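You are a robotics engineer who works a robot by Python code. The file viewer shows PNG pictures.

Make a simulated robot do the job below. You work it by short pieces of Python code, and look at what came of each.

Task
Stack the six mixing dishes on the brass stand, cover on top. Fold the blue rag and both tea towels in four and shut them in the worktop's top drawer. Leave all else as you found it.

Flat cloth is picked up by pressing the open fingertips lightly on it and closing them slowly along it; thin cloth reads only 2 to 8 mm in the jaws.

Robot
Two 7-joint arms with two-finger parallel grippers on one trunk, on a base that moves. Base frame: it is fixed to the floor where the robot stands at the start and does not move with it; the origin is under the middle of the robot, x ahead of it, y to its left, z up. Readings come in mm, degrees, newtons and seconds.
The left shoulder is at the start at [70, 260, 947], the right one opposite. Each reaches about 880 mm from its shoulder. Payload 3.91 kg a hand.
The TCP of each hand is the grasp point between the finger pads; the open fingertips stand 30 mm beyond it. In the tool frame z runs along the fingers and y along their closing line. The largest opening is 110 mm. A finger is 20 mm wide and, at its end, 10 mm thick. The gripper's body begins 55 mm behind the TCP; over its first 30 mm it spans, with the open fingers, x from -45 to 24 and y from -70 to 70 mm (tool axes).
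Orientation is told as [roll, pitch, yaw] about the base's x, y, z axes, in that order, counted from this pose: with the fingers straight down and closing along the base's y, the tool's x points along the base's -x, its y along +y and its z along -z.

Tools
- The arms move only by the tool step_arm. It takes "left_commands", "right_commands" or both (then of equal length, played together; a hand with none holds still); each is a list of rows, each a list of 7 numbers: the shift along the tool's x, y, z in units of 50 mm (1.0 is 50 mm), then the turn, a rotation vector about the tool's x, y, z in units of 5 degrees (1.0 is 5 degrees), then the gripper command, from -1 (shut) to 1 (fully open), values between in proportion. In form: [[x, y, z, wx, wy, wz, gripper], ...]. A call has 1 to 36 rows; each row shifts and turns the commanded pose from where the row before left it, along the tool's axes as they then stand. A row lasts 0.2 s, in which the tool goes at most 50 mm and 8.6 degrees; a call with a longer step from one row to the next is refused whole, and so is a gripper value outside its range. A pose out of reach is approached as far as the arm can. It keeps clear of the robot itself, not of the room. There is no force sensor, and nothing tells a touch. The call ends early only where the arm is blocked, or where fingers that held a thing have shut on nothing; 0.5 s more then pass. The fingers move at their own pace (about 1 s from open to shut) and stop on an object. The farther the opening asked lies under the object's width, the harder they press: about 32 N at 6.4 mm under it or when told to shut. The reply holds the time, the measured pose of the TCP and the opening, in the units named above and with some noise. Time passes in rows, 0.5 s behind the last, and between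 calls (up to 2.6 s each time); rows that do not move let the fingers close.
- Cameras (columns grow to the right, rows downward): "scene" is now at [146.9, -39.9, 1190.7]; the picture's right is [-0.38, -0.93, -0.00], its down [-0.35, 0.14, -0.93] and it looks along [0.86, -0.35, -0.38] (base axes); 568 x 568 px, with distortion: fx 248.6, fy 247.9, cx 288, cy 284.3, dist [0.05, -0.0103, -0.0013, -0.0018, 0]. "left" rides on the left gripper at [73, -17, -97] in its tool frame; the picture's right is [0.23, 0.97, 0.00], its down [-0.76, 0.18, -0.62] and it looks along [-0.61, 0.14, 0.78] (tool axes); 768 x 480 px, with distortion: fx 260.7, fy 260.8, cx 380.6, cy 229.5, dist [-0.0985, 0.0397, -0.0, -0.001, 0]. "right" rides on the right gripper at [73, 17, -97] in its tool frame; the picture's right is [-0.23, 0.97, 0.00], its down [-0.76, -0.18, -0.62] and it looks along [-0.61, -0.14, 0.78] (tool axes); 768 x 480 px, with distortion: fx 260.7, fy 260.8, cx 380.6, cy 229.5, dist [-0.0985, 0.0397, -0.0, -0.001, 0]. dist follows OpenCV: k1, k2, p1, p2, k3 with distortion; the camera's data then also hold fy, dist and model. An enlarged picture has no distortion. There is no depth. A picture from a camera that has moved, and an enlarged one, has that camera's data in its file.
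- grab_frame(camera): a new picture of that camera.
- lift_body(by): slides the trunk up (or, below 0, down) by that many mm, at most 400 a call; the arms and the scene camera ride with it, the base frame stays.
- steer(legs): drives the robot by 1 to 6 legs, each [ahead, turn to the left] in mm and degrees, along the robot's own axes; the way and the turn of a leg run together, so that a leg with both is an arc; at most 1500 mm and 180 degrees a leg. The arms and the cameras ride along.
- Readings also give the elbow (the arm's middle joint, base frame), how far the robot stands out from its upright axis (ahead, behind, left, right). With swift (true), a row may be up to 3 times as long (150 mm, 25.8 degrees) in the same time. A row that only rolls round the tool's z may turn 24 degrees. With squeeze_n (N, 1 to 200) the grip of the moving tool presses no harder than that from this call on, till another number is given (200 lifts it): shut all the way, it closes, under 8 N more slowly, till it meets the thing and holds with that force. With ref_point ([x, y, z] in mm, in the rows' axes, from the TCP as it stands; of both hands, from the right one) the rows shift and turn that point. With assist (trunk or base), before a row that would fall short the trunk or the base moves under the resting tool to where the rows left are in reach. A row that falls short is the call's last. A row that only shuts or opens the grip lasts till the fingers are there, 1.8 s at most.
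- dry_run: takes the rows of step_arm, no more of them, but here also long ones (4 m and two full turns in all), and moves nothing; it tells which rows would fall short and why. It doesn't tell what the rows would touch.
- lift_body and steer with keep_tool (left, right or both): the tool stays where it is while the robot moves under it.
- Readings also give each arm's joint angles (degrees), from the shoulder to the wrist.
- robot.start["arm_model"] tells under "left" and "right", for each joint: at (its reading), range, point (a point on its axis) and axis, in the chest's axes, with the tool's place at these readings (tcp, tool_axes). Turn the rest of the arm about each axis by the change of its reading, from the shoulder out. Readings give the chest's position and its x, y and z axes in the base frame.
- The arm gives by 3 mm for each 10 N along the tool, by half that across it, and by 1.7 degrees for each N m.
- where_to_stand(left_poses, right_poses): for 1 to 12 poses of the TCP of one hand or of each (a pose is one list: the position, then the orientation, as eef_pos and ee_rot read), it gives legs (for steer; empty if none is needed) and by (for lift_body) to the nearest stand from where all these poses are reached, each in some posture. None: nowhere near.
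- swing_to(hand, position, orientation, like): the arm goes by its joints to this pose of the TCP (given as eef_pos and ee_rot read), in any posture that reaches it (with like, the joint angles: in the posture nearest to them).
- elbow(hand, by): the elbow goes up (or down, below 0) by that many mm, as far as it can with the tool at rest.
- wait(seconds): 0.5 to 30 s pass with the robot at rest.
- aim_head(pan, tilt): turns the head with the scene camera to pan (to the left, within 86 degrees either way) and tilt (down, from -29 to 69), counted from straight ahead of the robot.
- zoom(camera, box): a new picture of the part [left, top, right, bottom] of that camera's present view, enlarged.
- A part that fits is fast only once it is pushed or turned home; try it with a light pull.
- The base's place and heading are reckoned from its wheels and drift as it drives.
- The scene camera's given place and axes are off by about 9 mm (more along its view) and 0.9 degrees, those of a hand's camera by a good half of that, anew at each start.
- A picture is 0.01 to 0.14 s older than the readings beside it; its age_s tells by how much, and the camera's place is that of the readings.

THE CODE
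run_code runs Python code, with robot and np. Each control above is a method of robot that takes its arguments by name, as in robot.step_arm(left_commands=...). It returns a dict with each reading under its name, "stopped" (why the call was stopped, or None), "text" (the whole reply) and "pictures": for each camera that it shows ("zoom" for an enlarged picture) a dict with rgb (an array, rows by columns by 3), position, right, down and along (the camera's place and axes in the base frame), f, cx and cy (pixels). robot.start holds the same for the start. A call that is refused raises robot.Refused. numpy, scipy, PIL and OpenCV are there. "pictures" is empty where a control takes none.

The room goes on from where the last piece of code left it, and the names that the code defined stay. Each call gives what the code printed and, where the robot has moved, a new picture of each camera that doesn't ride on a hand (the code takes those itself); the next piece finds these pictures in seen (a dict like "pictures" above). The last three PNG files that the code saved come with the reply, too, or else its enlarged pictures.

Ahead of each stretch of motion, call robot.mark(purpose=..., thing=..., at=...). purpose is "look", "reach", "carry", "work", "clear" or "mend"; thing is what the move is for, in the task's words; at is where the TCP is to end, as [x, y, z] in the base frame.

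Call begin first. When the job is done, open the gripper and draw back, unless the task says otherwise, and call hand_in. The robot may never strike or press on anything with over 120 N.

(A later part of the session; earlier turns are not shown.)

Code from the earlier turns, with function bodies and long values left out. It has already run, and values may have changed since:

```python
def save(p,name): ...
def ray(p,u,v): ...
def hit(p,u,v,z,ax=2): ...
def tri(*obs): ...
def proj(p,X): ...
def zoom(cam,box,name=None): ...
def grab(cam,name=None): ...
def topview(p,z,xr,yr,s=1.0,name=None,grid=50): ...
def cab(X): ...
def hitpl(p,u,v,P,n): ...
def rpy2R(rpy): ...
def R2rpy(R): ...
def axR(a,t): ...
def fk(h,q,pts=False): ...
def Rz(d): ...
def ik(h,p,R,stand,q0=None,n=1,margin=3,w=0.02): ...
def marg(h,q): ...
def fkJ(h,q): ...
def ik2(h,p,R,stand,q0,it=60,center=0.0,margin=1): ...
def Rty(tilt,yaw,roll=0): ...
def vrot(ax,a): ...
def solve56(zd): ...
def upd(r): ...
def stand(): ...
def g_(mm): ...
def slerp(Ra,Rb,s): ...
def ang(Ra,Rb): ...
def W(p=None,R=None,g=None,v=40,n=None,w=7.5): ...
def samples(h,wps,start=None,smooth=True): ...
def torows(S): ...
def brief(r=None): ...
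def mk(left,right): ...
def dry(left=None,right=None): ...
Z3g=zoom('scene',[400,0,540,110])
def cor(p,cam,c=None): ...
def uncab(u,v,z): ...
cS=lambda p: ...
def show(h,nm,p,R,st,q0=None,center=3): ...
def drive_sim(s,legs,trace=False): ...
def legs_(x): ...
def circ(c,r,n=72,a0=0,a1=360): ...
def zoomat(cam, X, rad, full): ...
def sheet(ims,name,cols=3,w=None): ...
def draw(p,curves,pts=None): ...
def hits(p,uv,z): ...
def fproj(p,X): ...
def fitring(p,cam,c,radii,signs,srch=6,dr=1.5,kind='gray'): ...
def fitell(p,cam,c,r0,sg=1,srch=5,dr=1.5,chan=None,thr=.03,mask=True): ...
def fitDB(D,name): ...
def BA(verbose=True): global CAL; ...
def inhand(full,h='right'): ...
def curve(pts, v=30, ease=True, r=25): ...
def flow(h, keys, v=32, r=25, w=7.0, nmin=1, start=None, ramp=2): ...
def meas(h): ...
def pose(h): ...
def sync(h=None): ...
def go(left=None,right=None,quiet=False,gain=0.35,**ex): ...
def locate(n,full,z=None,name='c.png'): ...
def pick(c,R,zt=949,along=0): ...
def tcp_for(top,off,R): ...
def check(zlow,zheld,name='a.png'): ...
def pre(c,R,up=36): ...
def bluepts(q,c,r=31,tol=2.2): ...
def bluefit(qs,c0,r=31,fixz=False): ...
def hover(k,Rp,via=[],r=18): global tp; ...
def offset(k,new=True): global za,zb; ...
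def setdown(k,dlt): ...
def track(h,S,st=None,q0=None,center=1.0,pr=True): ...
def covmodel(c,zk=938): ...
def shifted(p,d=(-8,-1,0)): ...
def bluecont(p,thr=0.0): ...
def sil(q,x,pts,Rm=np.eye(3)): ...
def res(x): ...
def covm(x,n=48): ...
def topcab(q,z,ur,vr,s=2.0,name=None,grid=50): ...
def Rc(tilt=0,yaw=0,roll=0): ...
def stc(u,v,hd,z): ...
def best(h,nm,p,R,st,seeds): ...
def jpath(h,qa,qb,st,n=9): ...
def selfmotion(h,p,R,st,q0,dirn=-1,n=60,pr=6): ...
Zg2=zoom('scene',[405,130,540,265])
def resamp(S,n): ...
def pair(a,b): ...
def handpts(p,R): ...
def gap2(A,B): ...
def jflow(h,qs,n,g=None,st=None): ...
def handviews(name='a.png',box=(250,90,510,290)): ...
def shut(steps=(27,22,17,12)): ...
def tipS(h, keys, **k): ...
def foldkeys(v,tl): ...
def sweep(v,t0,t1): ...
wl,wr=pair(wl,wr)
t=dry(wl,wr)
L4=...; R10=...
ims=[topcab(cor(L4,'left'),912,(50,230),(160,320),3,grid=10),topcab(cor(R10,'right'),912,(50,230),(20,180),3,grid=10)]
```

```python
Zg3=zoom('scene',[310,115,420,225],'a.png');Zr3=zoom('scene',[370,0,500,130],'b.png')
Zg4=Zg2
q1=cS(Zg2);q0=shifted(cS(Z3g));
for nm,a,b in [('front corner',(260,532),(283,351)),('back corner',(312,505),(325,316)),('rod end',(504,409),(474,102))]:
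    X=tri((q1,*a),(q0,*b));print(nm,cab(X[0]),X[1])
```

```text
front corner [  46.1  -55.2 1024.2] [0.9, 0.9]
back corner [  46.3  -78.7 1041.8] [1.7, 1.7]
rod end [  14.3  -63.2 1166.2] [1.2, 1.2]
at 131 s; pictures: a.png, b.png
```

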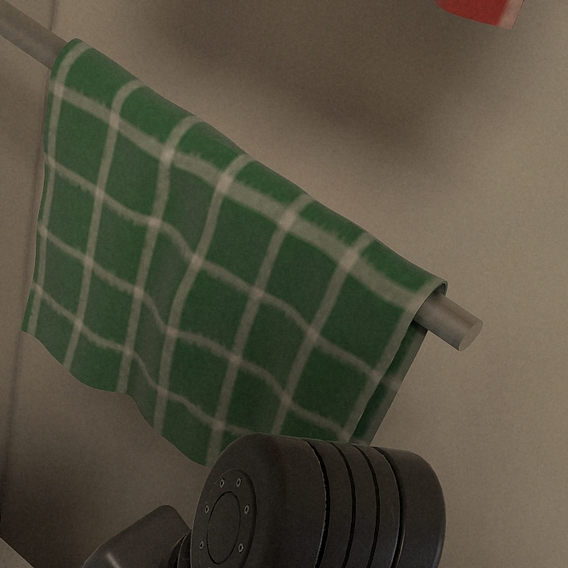

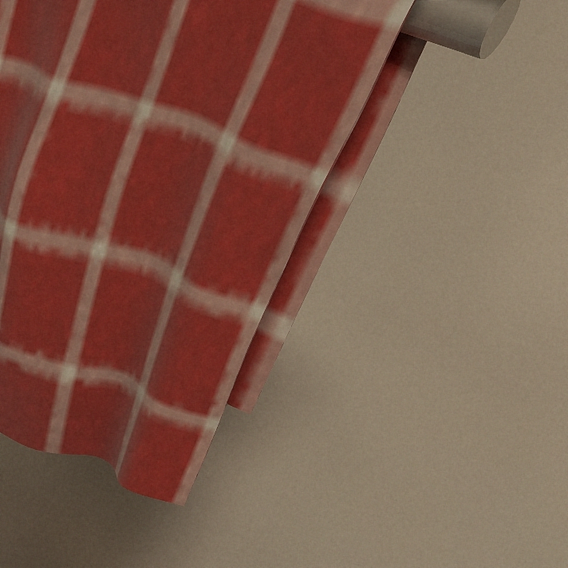

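```python
R2P=Rc(9,0,0)
wl=tipS('left',[(55,300,1090,Rc(0,0,-95)),(40,560,1150,Rc(0,0,-115))],v=34,r=60)
wr=tipS('right',[(115,72,968,Rc(14,0,-25),g_(40)),(140,70,945,R2P)],v=20,r=20)
print(len(wl),len(wr),gap2(wl,wr));ol=track('left',wl);orr=track('right',wr,center=.1);t=dry(wl,wr)
if 'every row' in t:
    robot.mark(purpose='reach',thing='blue rag, right end',at=[float(x) for x in uncab(135,70,942)])
    go(wl,wr);R10=grab('right','a.png');Zt=zoom('scene',[215,200,345,310])
    sheet([topcab(cS(Zt),912,(50,230),(20,320),3,grid=10),topcab(cor(R10,'right'),912,(50,230),(20,320),3,grid=10)],'b.png',1)
```

```text
15 16 43.839167490643916
left max err 47.8 min margin 1.0 elbow min v [ 153.3  447.7 1351.4] end q [ 142.    6. -146.  143.  -24.   15.  -20.]
right max err 0.0 min margin 1.0 elbow min v [-162.6  153.1 1034.5] end q [  23.    1.   -9.   97.   18. -112.  -30.]
dry 15 left hand would fall short: row 11, 12, 13, 14 (row 11: joint 4 at its end (1 is at the shoulder); short by 19.0 mm and 1.0 degrees; the last pose is in reach with the trunk moved by -200.0 mm; with assist the robot looks for a place from which the rows are in reach)
right hand would fall short: row 12, 13, 14, 15 (row 12: the arm would meet the robot's body; short by 8.0 mm and 6.0 degrees; another posture of the arm reaches the last pose; with assist the robot looks for a place from which the rows are in reach)
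at 131 s; pictures: scene
```

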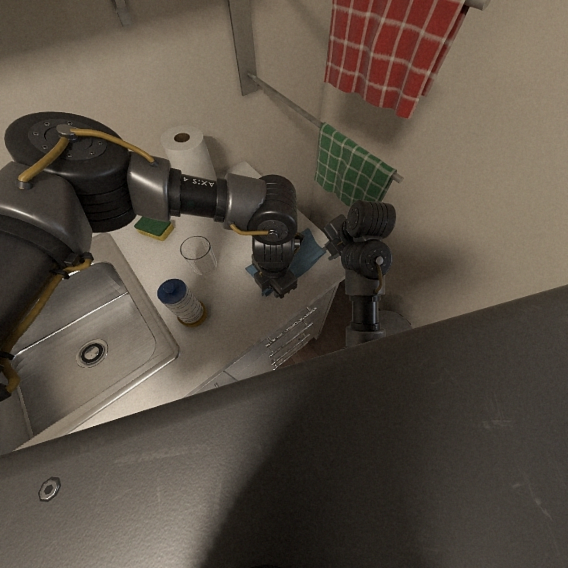

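```python
robot.mark(purpose='clear',thing='blue rag',at=[807,-668,1048])
r=upd(robot.lift_body(by=55));sync();brief()
R2P=Rc(15,0,0)
wl=tipS('left',[(90,300,1110,Rc(0,0,-105)),(290,500,1170,Rc(0,0,-175))],v=34,r=60)
wr=tipS('right',[(115,72,975,Rc(18,0,-25),g_(40)),(140,70,945,R2P)],v=20,r=20)
print(len(wl),len(wr),gap2(wl,wr));ol=track('left',wl);orr=track('right',wr,center=.1);t=dry(wl,wr)
if 'every row' in t:
    robot.mark(purpose='reach',thing='blue rag, right end',at=[float(x) for x in uncab(135,70,942)])
    go(wl,wr);R10=grab('right','a.png');Zt=zoom('scene',[215,200,345,310])
    sheet([topcab(cS(Zt),912,(50,230),(20,320),3,grid=10),topcab(cor(R10,'right'),912,(50,230),(20,320),3,grid=10)],'b.png',1)
```

```text
t131.8 stop=None chest[427.8, -291.1, 1424.7] base[427.5, -288.5, -16.4]
  left [796.1, -476.5, 1050.0] [-4.1, -0.1, 95.8] gap 19.9 q[87.5, -14.9, -110.8, 90.5, -72.5, -5.7, -52.0] elb[875.0, -283.0, 1398.0]
  right [807.4, -667.9, 1047.7] [-21.7, 0.0, 96.0] gap 19.6 q[8.3, -9.2, 10.2, 122.1, 3.4, -110.4, -126.2] elb[517.0, -531.0, 1059.0]
16 16 44.85163948757773
left max err 0.0 min margin 8.0 elbow min v [ 152.9  447.  1406.1] end q [ 114.   27. -123.  102.  -64.   16.    0.]
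right max err 0.0 min margin 5.0 elbow min v [-187.   183.7 1073.9] end q [ 18.  -2.  -6.  94.  28. -98. -43.]
dry 15 every row is in reach
left err [0.4 1.3 0.2] ang 0.37 | [1005.5, -218.1, 1200.2] [0.3, -0.2, -178.9] gap 19.9 q [110.4, 29.2, -116.3, 101.7, -70.5, 14.3, -1.5] elb [ 236.  725. 1532.]
right err [ 0.5 -0.   1.3] ang 0.2 | [893.7, -663.6, 975.3] [0.0, -15.2, 6.0] gap 39.6 q [17.6, -2.5, -5.6, 94.4, 25.3, -98.3, -41.2] elb [-187.  186. 1074.]
at 135 s; pictures: scene, a.png, b.png
```

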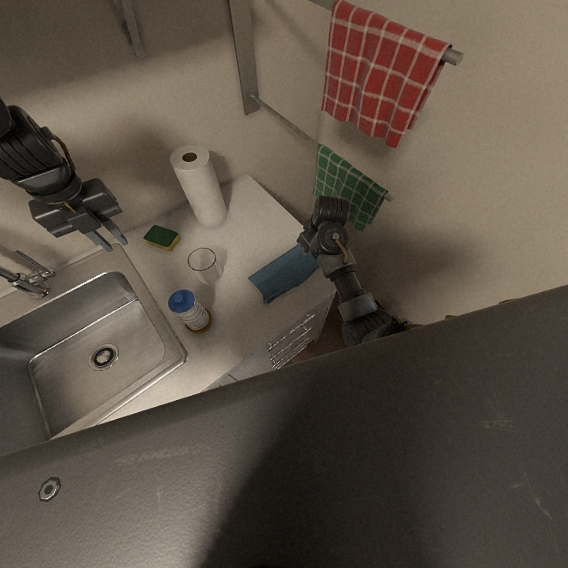

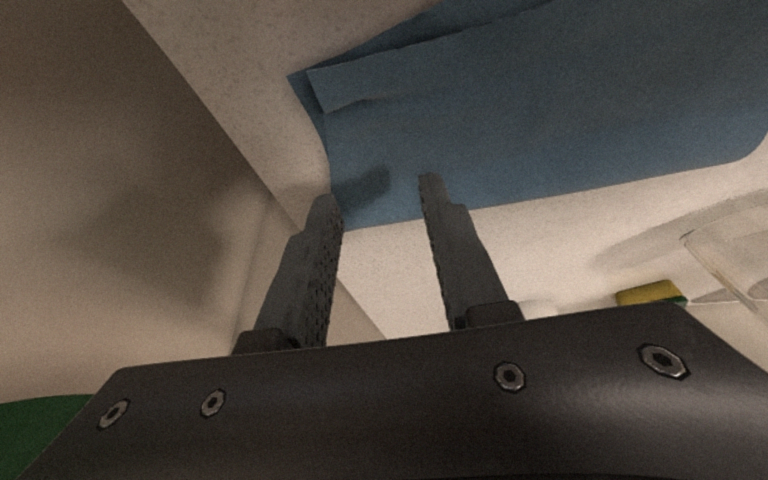

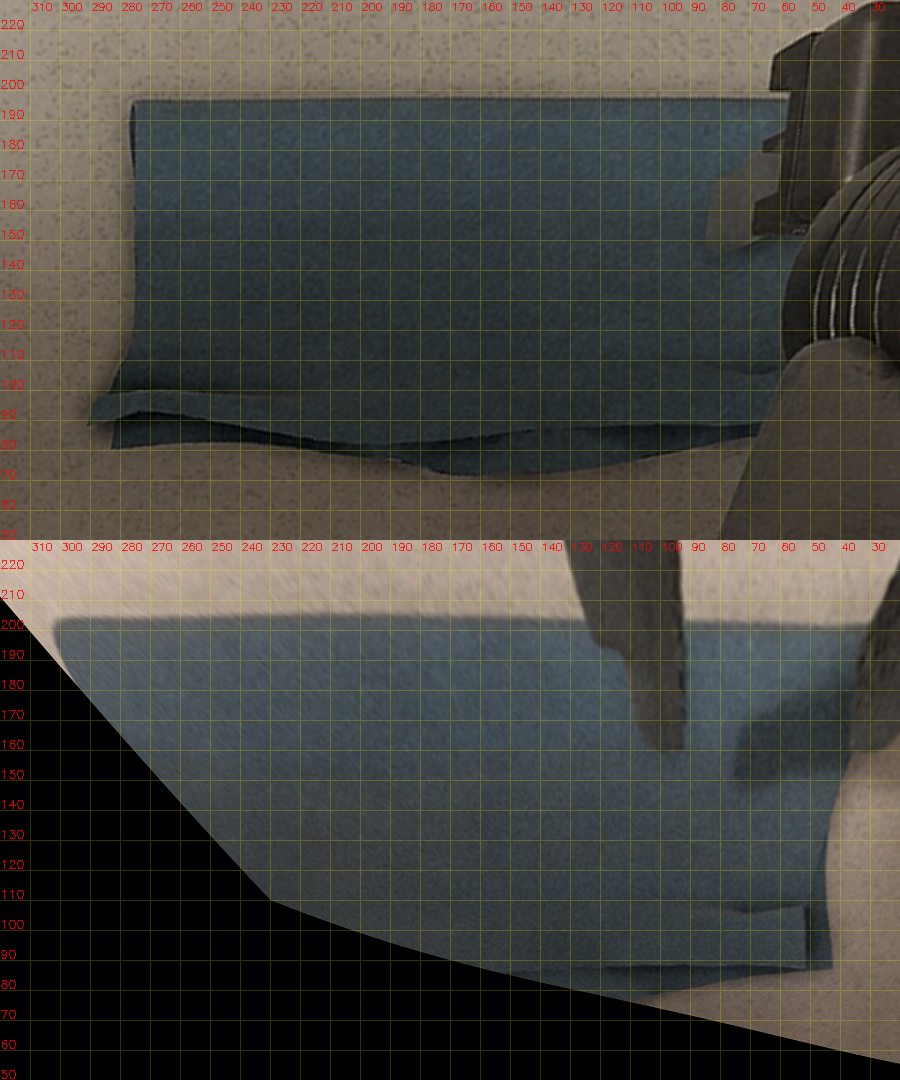

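```python
def tipW(u,v,z,R,**k): return W(uncab(u,v,z)-30*R[:,2],R,**k)
def tipnow(h):
    p,R=meas(h);return cab(p+30*R[:,2])
robot.mark(purpose='work',thing='blue rag, pinch the right end',at=[float(x) for x in uncab(135,68,942)])
go(right=[tipW(142,68,922,R2P,v=13),tipW(142,68,912.3,R2P,v=3.3)],gain=0);print(tipnow('right'))
z1=zoom('right',[270,100,490,270])
if tipnow('right')[2]>913.6:
    go(right=shut((34,28,22,16)),gain=0);print(tipnow('right'))
z2=zoom('right',[270,100,490,270]);sheet([z1['rgb'],z2['rgb']],'a.png',2)
Zt=zoom('scene',[230,215,345,315],'b.png')
```

```text
Traceback (most recent call last):
  File "code81", line 6, in <module>
    go(right=[tipW(142,68,922,R2P,v=13),tipW(142,68,912.3,R2P,v=3.3)],gain=0);print(tipnow('right'))
              ~~~~^^^^^^^^^^^^^^^^^^^^^
TypeError: tipW() got multiple values for argument 'v'
at 135 s; pictures: none, as the robot has not moved
```

```python
def tipW(u_,v_,z_,R,**k): return W(uncab(u_,v_,z_)-30*R[:,2],R,**k)
go(right=[tipW(142,68,922,R2P,v=13),tipW(142,68,912.3,R2P,v=3.3)],gain=0);print(tipnow('right'))
z1=zoom('right',[270,100,490,270])
if tipnow('right')[2]>913.6:
    go(right=shut((34,28,22,16)),gain=0);print(tipnow('right'))
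z2=zoom('right',[270,100,490,270]);sheet([z1['rgb'],z2['rgb']],'a.png',2)
Zt=zoom('scene',[230,215,345,315],'b.png')
```

```text
right err [0.1 0.4 2.2] ang 0.36 | [895.5, -664.9, 943.5] [-0.2, -15.3, 6.1] gap 39.6 q [16.8, -4.9, -2.0, 89.4, 24.1, -92.1, -43.8] elb [-186.  201. 1073.]
[142.3  68.3 914.6]
right err [0.5 0.8 2.5] ang 0.14 | [895.9, -664.5, 943.8] [0.0, -15.1, 5.9] gap 2.9 q [16.9, -4.9, -2.2, 89.3, 24.1, -92.4, -43.4] elb [-186.  200. 1074.]
[142.6  68.8 914.8]
at 149 s; pictures: scene, a.png, b.png
```

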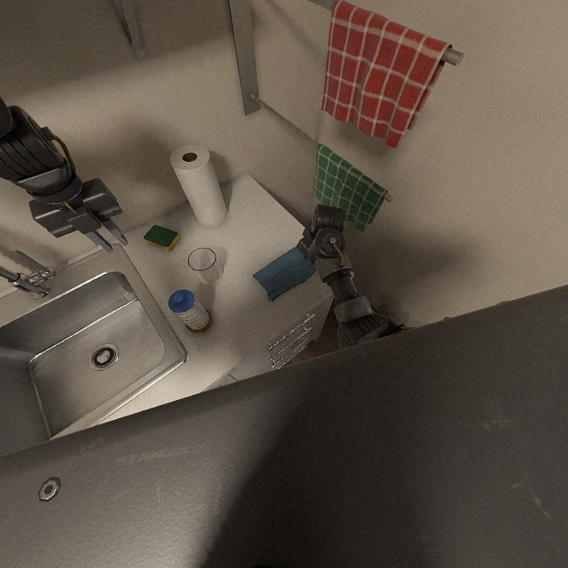

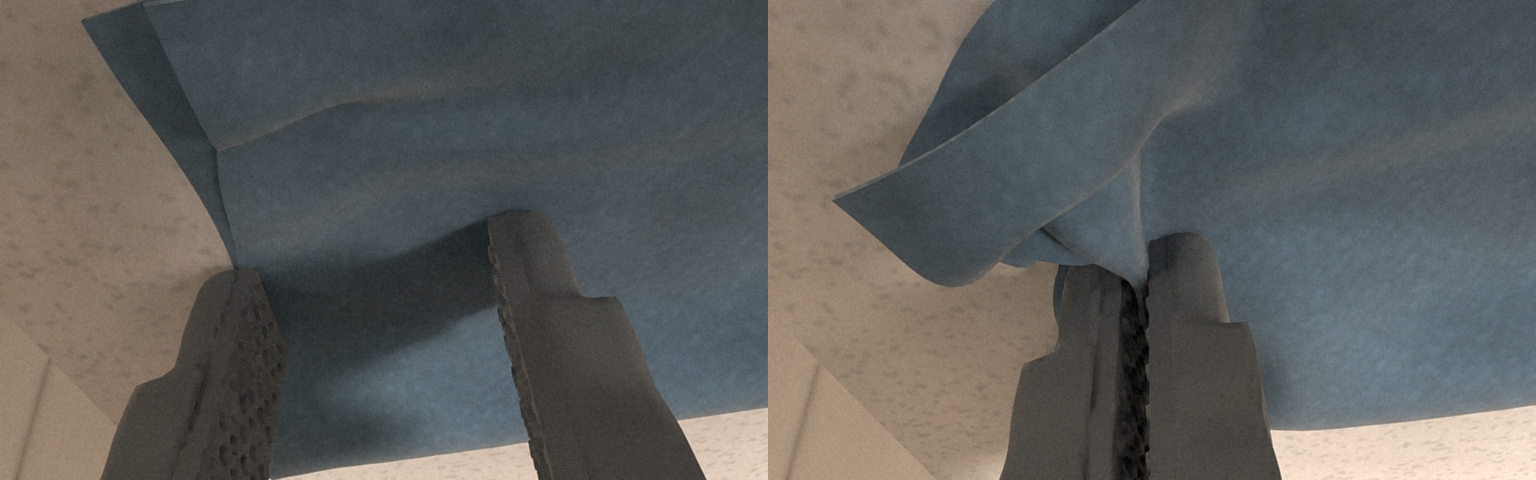

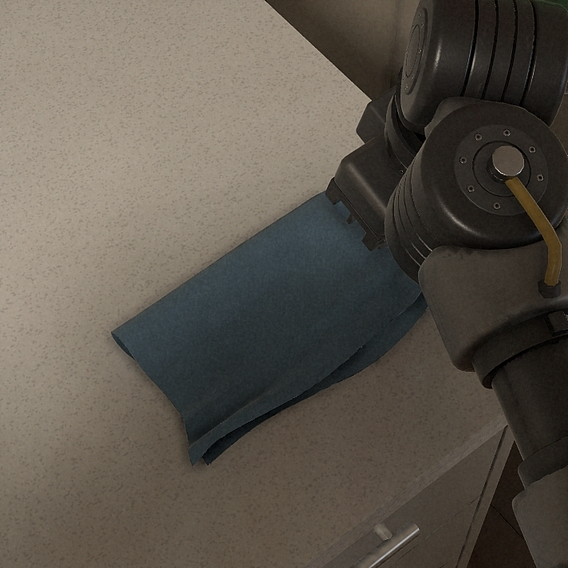

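```python
robot.mark(purpose='work',thing='blue rag, second fold',at=[float(x) for x in uncab(135,220,950)])
wr=tipS('right',[(142,84,948,Rc(17,0,0))],v=14,ramp=1);go(right=wr,gain=0)
R10=grab('right','a.png');Zt=zoom('scene',[230,215,345,315],'b.png');z2=zoom('right',[230,30,510,250],'c.png')
```

```text
right err [0.4 0.1 0. ] ang 0.2 | [893.1, -649.4, 976.7] [0.1, -17.0, 5.8] gap 2.9 q [16.1, -3.5, -6.4, 96.4, 25.1, -97.1, -40.0] elb [-193.  195. 1071.]
at 150 s; pictures: scene, a.png, b.png, c.png
```

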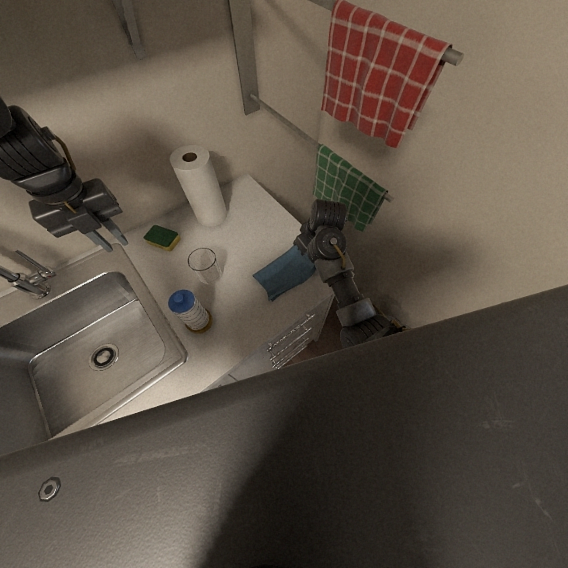

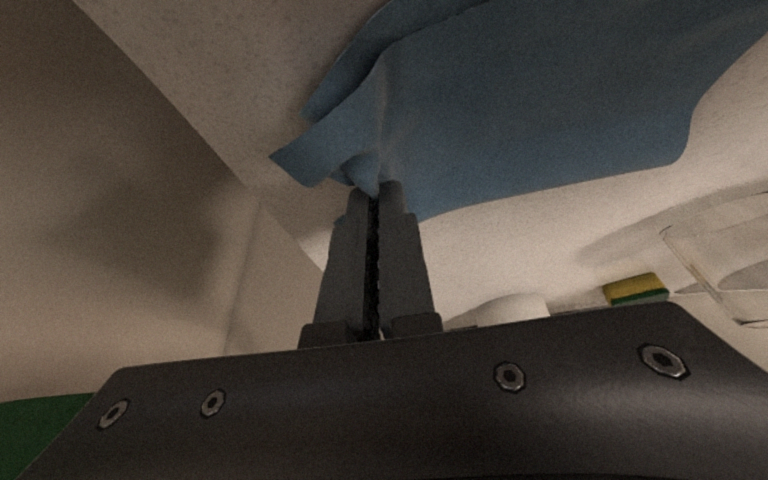

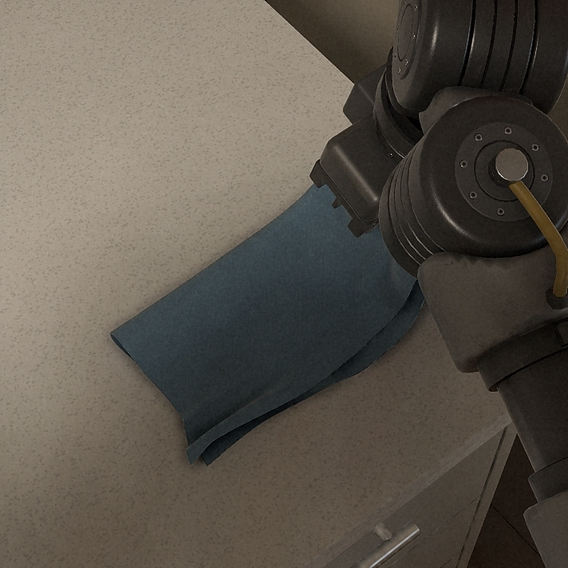

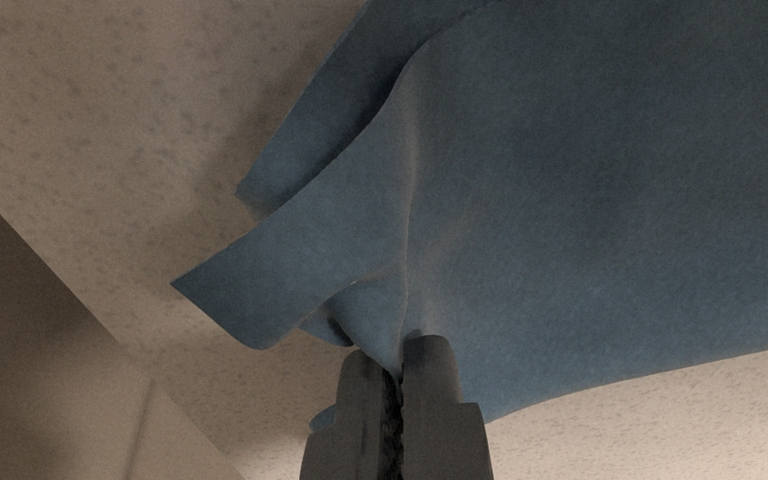

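```python
wr=tipS('right',[(141,146,992,Rc(20,0,0)),(140,205,945,Rc(17,0,0)),(140,219,926,Rc(15,0,0))],v=18,r=35,ramp=1)
orr=track('right',wr,center=.1);t=dry(right=wr)
if 'every row' in t:
    go(right=wr,gain=0);R10=grab('right','a.png');Zt=zoom('scene',[230,215,345,315],'b.png');z2=zoom('right',[200,60,560,290],'c.png')
```

```text
right max err 0.0 min margin 14.0 elbow min v [-206.   191.4 1066.6] end q [ 13.  -2. -31.  97.  27. -95. -19.]
dry 11 every row is in reach
right err [-0.1  0.6  0.3] ang 0.31 | [877.5, -514.8, 955.3] [0.2, -15.2, 5.8] gap 2.9 q [12.9, -2.5, -30.1, 97.4, 26.4, -95.3, -17.9] elb [-213.  210. 1063.]
at 153 s; pictures: scene, a.png, b.png, c.png
```

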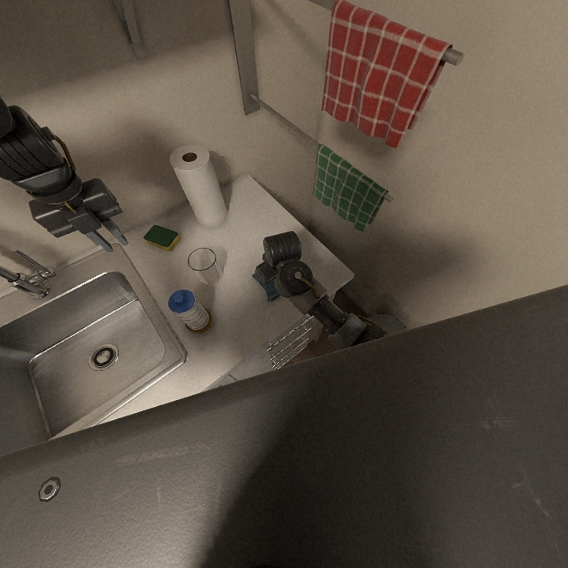

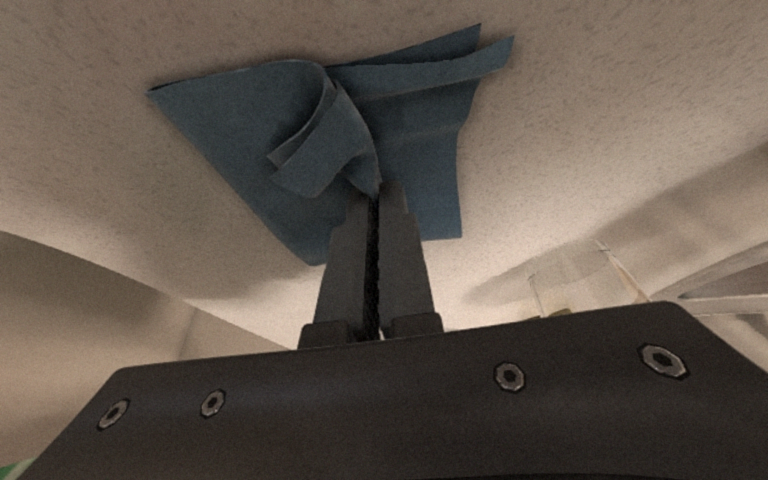

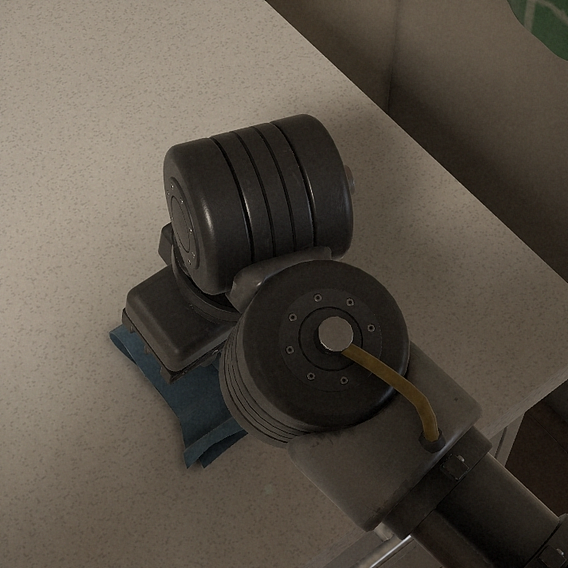

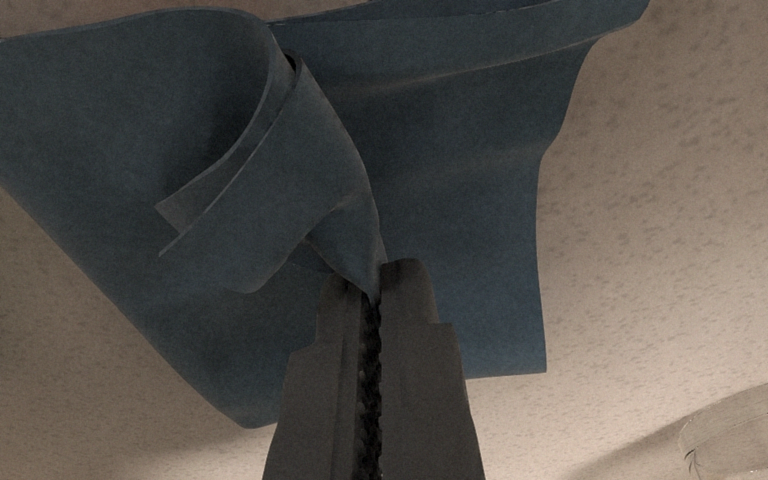

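```python
im0=topcab(cor(R10,'right'),912,(50,230),(110,320),3,grid=10)
go(right=[W(g=g_(22),n=1)],gain=0);z1=zoom('right',[200,60,560,290])
wr=tipS('right',[(138,224,924,Rc(15,0,0)),(134,282,924,Rc(15,0,0)),(112,292,985,Rc(18,0,0))],v=14,r=8,ramp=1)
t=dry(right=wr)
if 'every row' in t:
    go(right=wr);R10=grab('right');Zt=zoom('scene',[230,215,345,315],'b.png');z2=zoom('right',[120,0,480,230])
    sheet([z1['rgb'],z2['rgb']],'a.png',2);sheet([im0,topcab(cor(R10,'right'),912,(50,230),(110,320),3,grid=10)],'c.png',2)
```

```text
right err [0.5 0.6 0.5] ang 0.31 | [878.1, -514.8, 955.5] [0.2, -15.2, 5.8] gap 21.9 q [12.9, -2.6, -30.0, 97.4, 26.4, -95.3, -17.9] elb [-212.  210. 1063.]
dry 11 every row is in reach
right err [0.3 0.6 1. ] ang 0.22 | [840.9, -445.3, 1014.5] [0.0, -18.2, 6.1] gap 21.9 q [13.4, 0.7, -42.8, 111.4, 13.4, -104.1, 8.3] elb [-219.  196. 1062.]
at 156 s; pictures: scene, b.png, a.png, c.png
```

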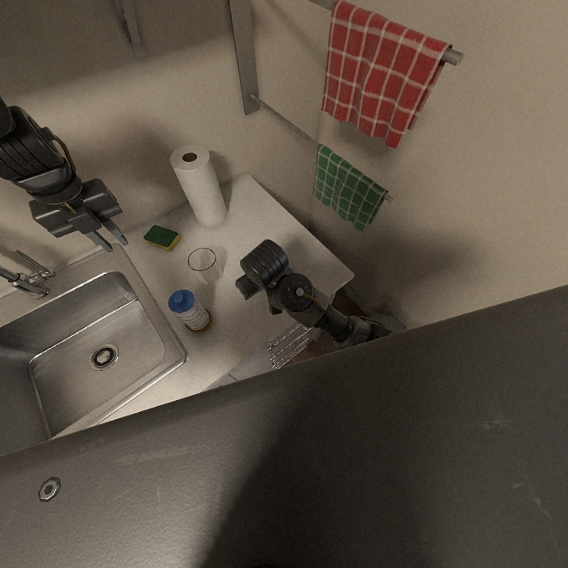

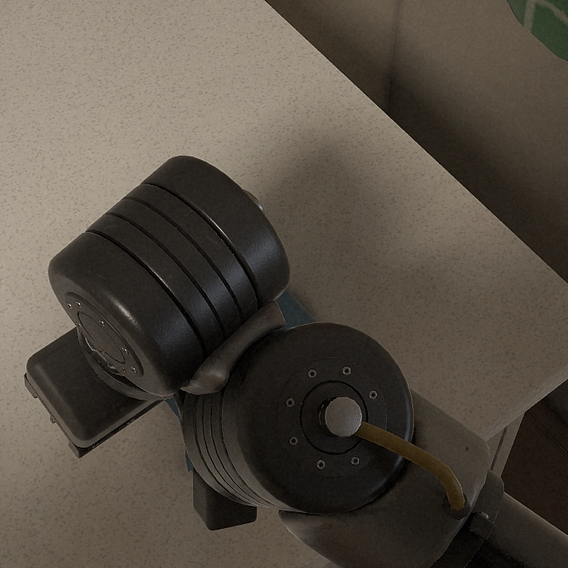

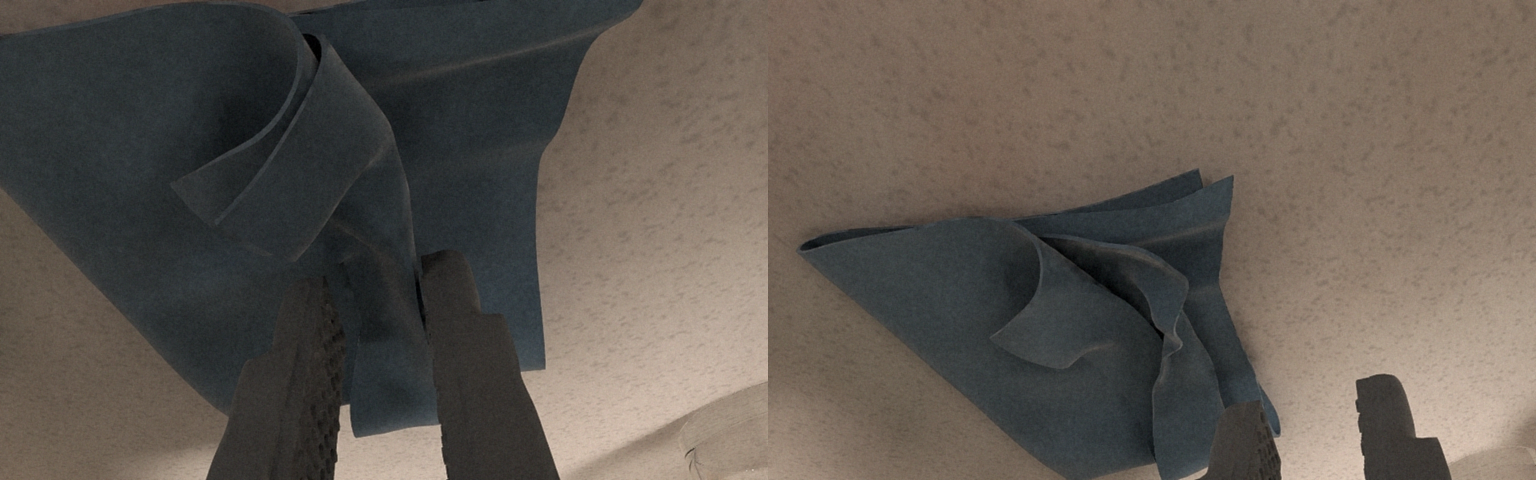

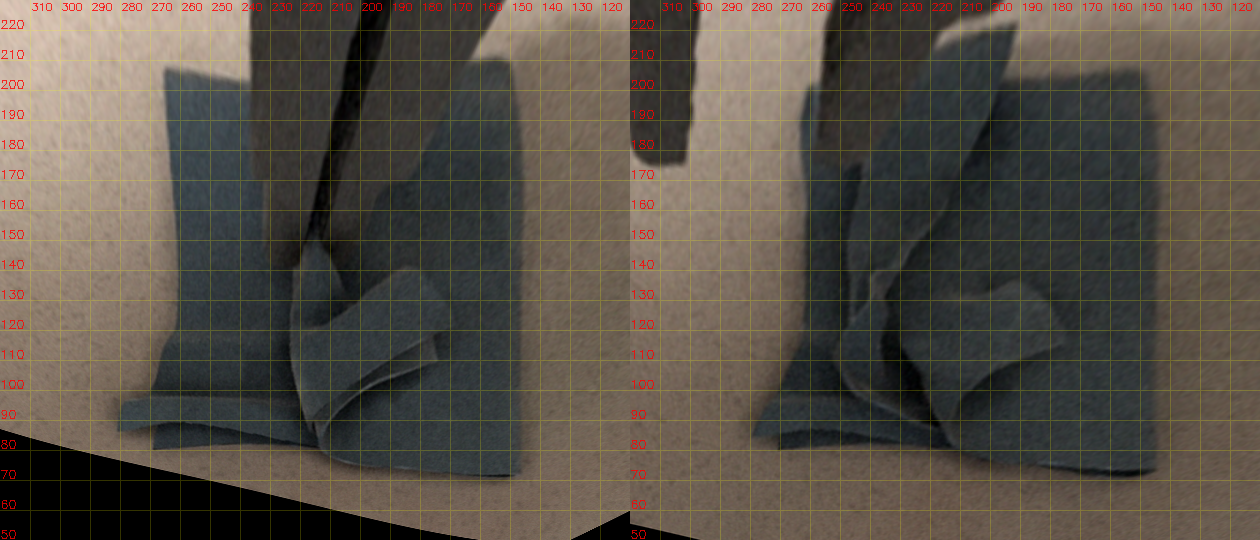

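```python
L5=grab('left','a.png')
ca=zoomat('left',uncab(140,210,925),90,L5);save(ca,'b.png')
cb=zoom('right',[215,75,365,235],'c.png')
```

```text
at 156 s; pictures: a.png, b.png, c.png
```

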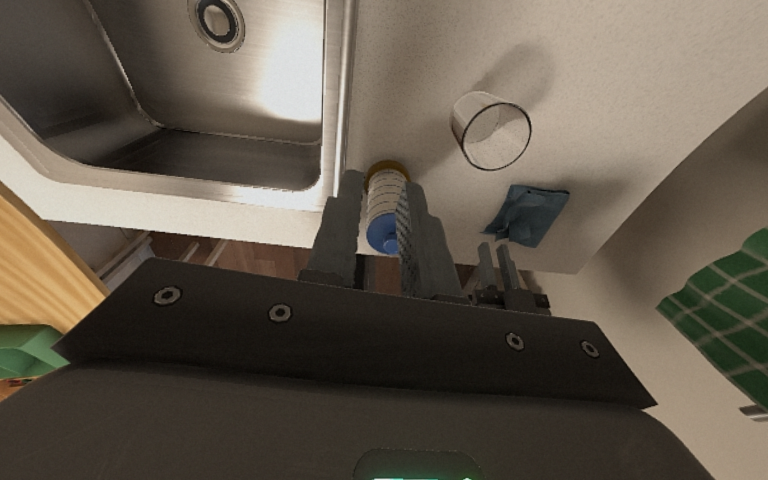

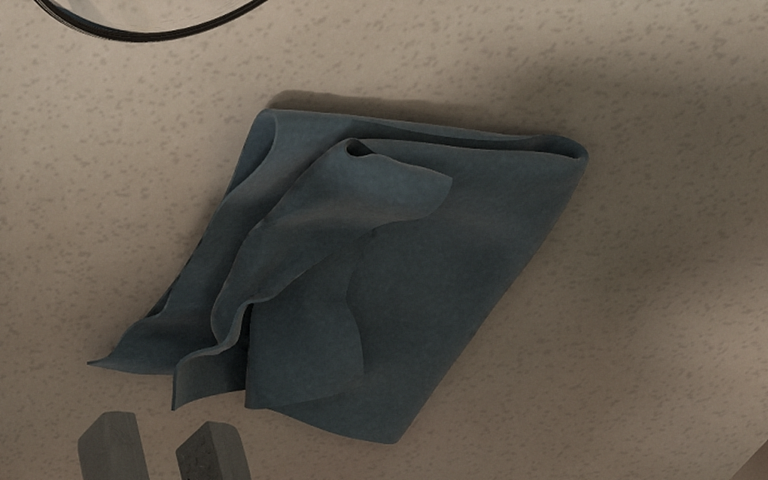

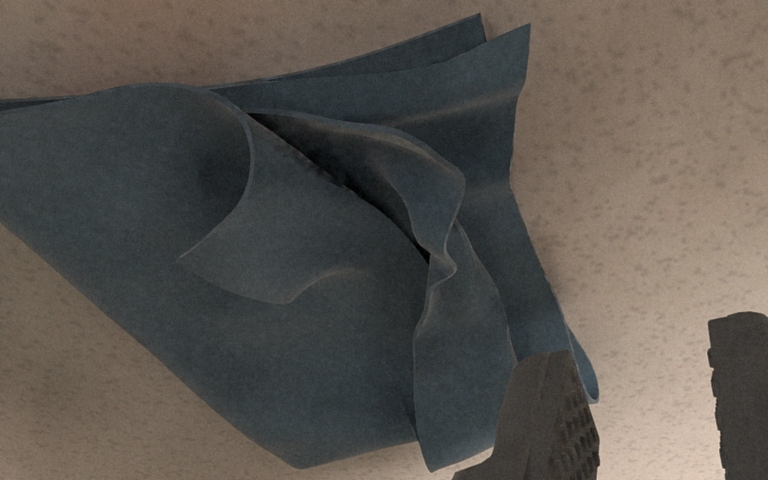

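```python
qa,qb=cor(cb,'right'),cor(ca,'left')
for nm,a,b in [('top near corner',(180,258),(361,388)),('kink',(288,303),(363,350)),('far corner',(430,471),(452,178)),('2nd corner',(464,180),(173,408)),('low corner',(529,24),(87,363)),('fold far',(300,467),(587,155)),('low far',(595,402),(266,110))]:
    X=tri((qa,*a),(qb,*b));print(nm,cab(X[0]),X[1])
```

```text
top near corner [100.1 197.7 937.3] [0.2, 0.2]
kink [117.6 209.4 938.3] [1.8, 1.8]
far corner [184.6 214.2 940.1] [1.6, 1.6]
2nd corner [ 90.9 266.3 948.4] [0.5, 0.5]
low corner [ 82.1 282.  916.5] [1.5, 1.5]
fold far [190.8 163.9 924.4] [1.1, 1.1]
low far [189.7 266.1 920.6] [3.7, 3.7]
at 156 s; pictures: none, as the robot has not moved
```

```python
RV=Rc(0,0,-90)
w1=tipS('right',[(135,200,980,Rc(10,0,-75),g_(60)),(138,176,955,Rc(3,0,-90)),(138,176,925,RV)],v=24,r=15,ramp=1)
track('right',w1,center=.1);t=dry(right=w1)
if 'every row' in t:
    robot.mark(purpose='mend',thing='blue rag, turned-back corners',at=[float(x) for x in uncab(138,285,948)])
    go(right=w1);z1=grab('right','a.png')
    wr=tipS('right',[(138,222,918,RV),(138,290,917.5,RV),(125,300,965,Rc(10,0,-90))],v=12,r=8,ramp=1)
    track('right',wr,center=.1);t=dry(right=wr)
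```

```text
right max err 0.0 min margin 5.0 elbow min v [-219.   195.7 1062.3] end q [  20.   -7.  -12.   87.   -9. -107.  -90.]
dry 16 right hand would fall short: row 2, 3, 4, 5, 6, 7, 8, 9, 10, 11, 12, 13, 14 (row 2: the arm would meet the robot's body; short by 9.0 mm and 7.0 degrees; another posture of the arm reaches the last pose; with assist the robot looks for a place from which the rows are in reach)
at 156 s; pictures: scene
```

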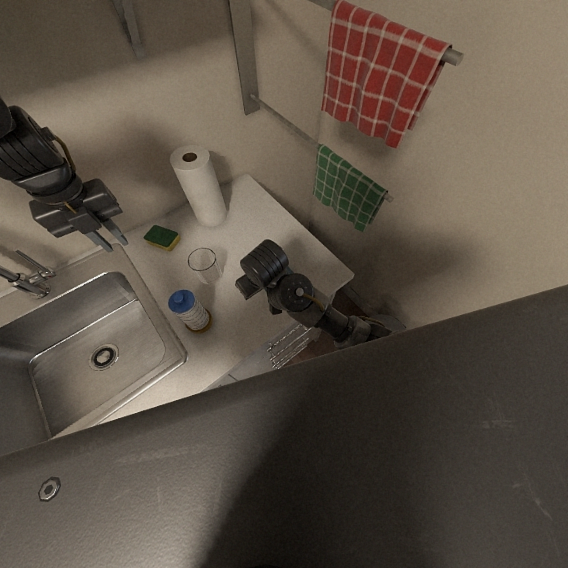

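```python
w1=tipS('right',[(132,215,975,Rc(20,0,-60),g_(60)),(138,176,958,Rc(8,0,-88)),(138,176,925,RV)],v=24,r=15,ramp=1)
track('right',w1,center=.1);t=dry(right=w1)
if 'every row' in t:
    robot.mark(purpose='mend',thing='blue rag, turned-back corners',at=[float(x) for x in uncab(138,285,948)])
    go(right=w1);z1=grab('right','a.png')
    wr=tipS('right',[(138,222,918,RV),(138,290,917.5,RV),(125,300,965,Rc(10,0,-90))],v=12,r=8,ramp=1)
    track('right',wr,center=.1);t=dry(right=wr)
    save(zoomat('left',uncab(140,210,925),90,grab('left')),'b.png')
```

```text
right max err 0.0 min margin 8.0 elbow min v [-219.   195.7 1062.3] end q [  20.   -8.  -11.   87.  -11. -107.  -89.]
dry 16 right hand would fall short: row 2, 3, 4, 5, 6, 7, 8, 9, 10, 11, 12, 13, 14, 15 (row 2: the arm would meet the robot's body; short by 4.0 mm and 3.0 degrees; another posture of the arm reaches the last pose; with assist the robot looks for a place from which the rows are in reach)
at 156 s; pictures: scene
```

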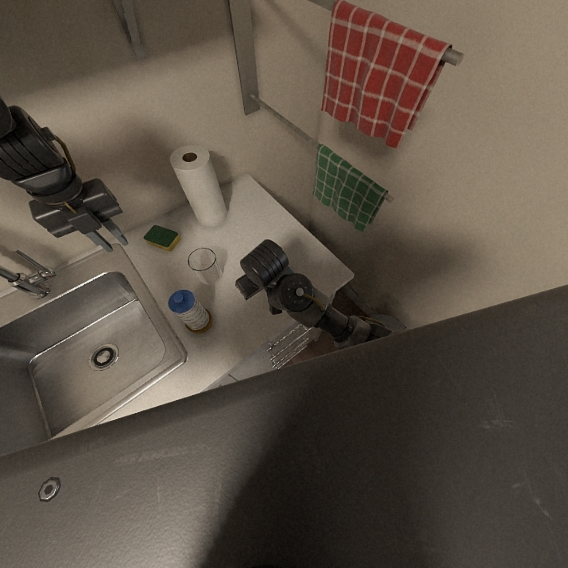

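```python
w1=tipS('right',[(120,275,980,Rc(25,0,-8),g_(60)),(132,215,975,Rc(22,0,-62)),(138,176,958,Rc(8,0,-88)),(138,176,925,RV)],v=24,r=15,ramp=1)
track('right',w1,center=.1);t=dry(right=w1)
if 'every row' in t:
    robot.mark(purpose='mend',thing='blue rag, turned-back corners',at=[float(x) for x in uncab(138,285,948)])
    go(right=w1);z1=grab('right','a.png')
    wr=tipS('right',[(138,222,918,RV),(138,290,917.5,RV),(125,300,965,Rc(10,0,-90))],v=12,r=8,ramp=1)
    track('right',wr,center=.1);t=dry(right=wr)
    save(zoomat('left',uncab(140,210,925),90,grab('left')),'b.png')
```

```text
right max err 0.0 min margin 7.0 elbow min v [-243.6  187.  1056.6] end q [  20.   -8.  -10.   86.  -13. -108.  -87.]
dry 16 every row is in reach
right err [0.2 0.  0. ] ang 0.17 | [888.0, -557.5, 955.0] [0.1, -0.1, 96.1] gap 59.8 q [19.7, -7.8, -10.7, 86.4, -11.8, -107.7, -88.7] elb [-162.  216. 1083.]
right max err 0.0 min margin 7.0 elbow min v [-162.8  215.8 1082.3] end q [  13.   -8.  -31.  102.   -7. -107.  -75.]
dry 15 every row is in reach
at 160 s; pictures: scene, a.png, b.png
```

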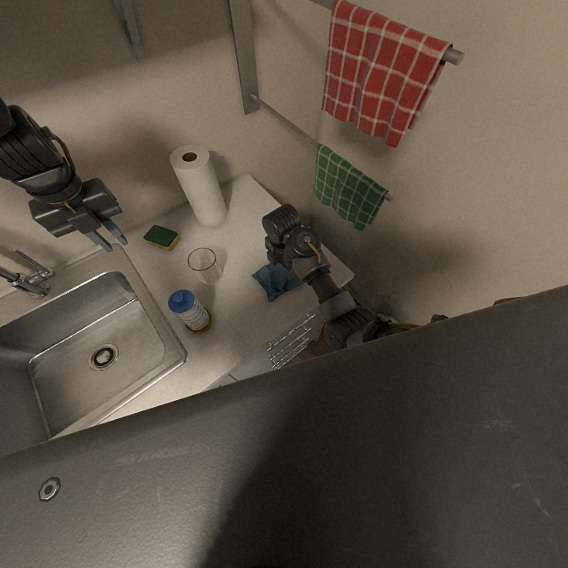

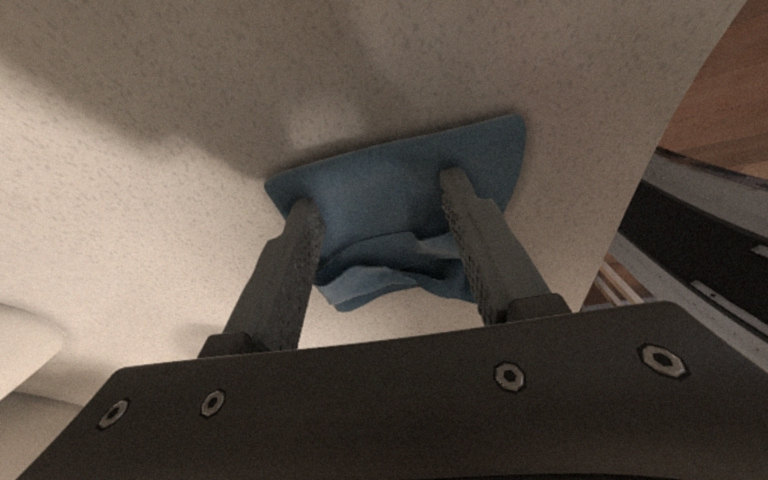

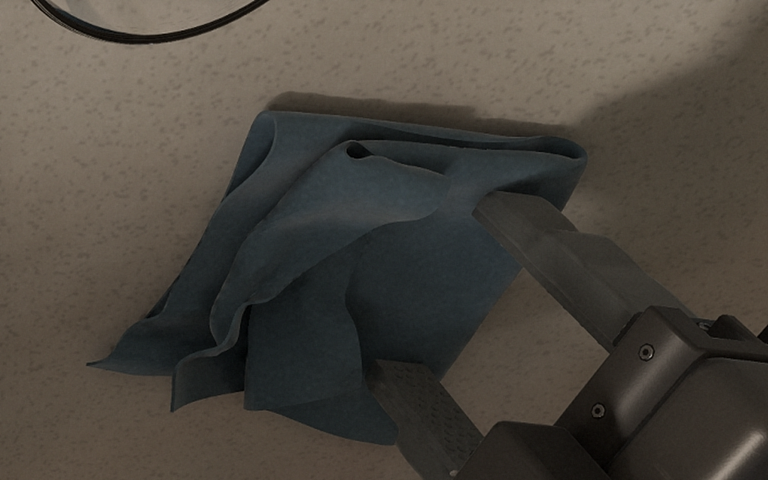

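```python
go(right=[tipW(138,215,921,RV,v=13),tipW(138,240,919,RV,v=13)])
save(zoomat('left',uncab(140,210,925),90,grab('left')),'b.png');z1=grab('right','a.png')
```

```text
right err [ 0.1 -0.3  0.1] ang 0.17 | [881.3, -494.2, 949.1] [0.1, -0.1, 96.1] gap 59.8 q [18.6, -8.2, -23.7, 86.4, 1.1, -106.7, -88.7] elb [-167.  228. 1080.]
at 162 s; pictures: scene, b.png, a.png
```

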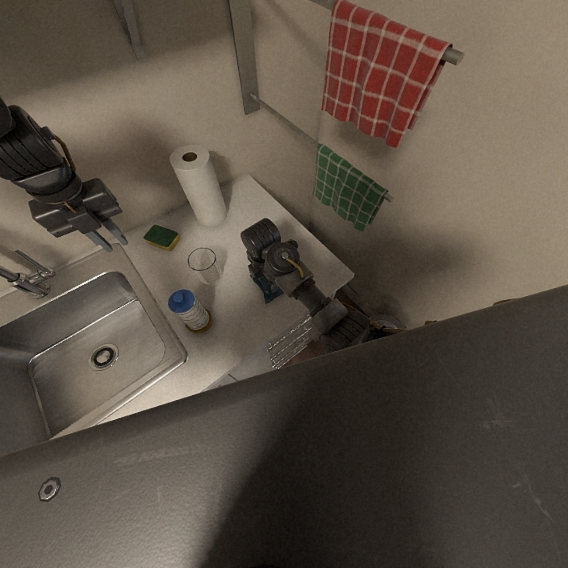

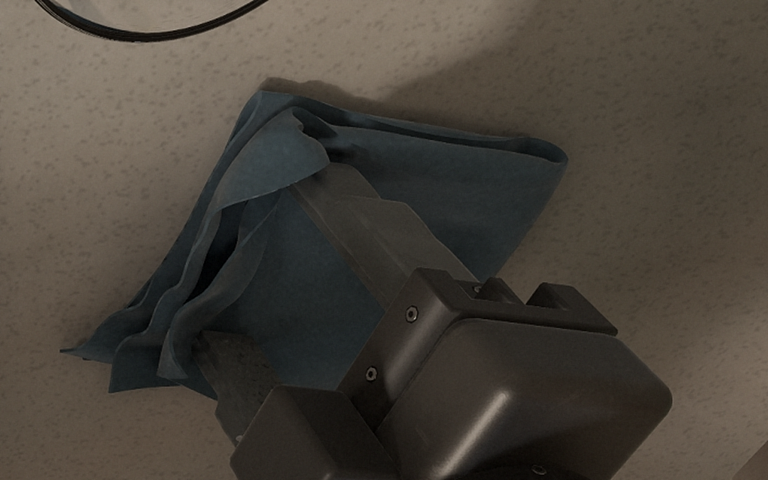

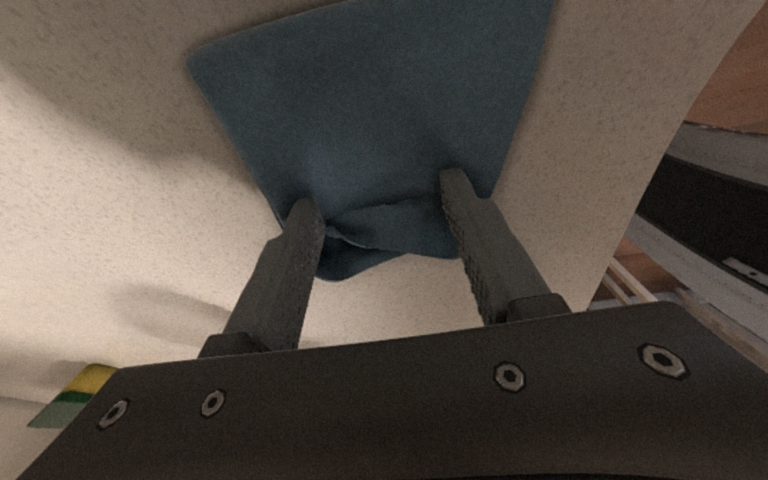

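```python
go(right=[tipW(138,250,929,RV,v=14),tipW(138,280,929,RV,v=15),tipW(138,276,915,RV,v=7)],gain=0);print(tipnow('right'))
z1=zoomat('left',uncab(140,225,925),90,grab('left'))
wr=tipS('right',[(138,277,940,Rc(2,0,-90)),(70,262,985,Rc(25,0,-90))],v=22,r=12,ramp=1);t=dry(right=wr)
if 'every row' in t: go(right=wr)
ca=zoomat('left',uncab(140,225,925),90,grab('left'));sheet([z1['rgb'],ca['rgb']],'b.png',2);z1=grab('right','a.png')
```

```text
right err [0.  0.9 0.2] ang 0.17 | [877.4, -457.2, 945.2] [0.1, -0.1, 96.1] gap 59.8 q [19.5, -8.2, -33.9, 84.6, 16.5, -105.9, -94.0] elb [-163.  231. 1083.]
[138.  276.9 915.2]
dry 6 every row is in reach
right err [-0.   0.3  0.3] ang 0.14 | [798.6, -480.1, 1012.5] [-25.1, 0.0, 95.9] gap 59.8 q [8.1, 11.0, -46.6, 122.6, 19.8, -97.6, -82.8] elb [-278.  148. 1056.]
at 166 s; pictures: scene, b.png, a.png
```

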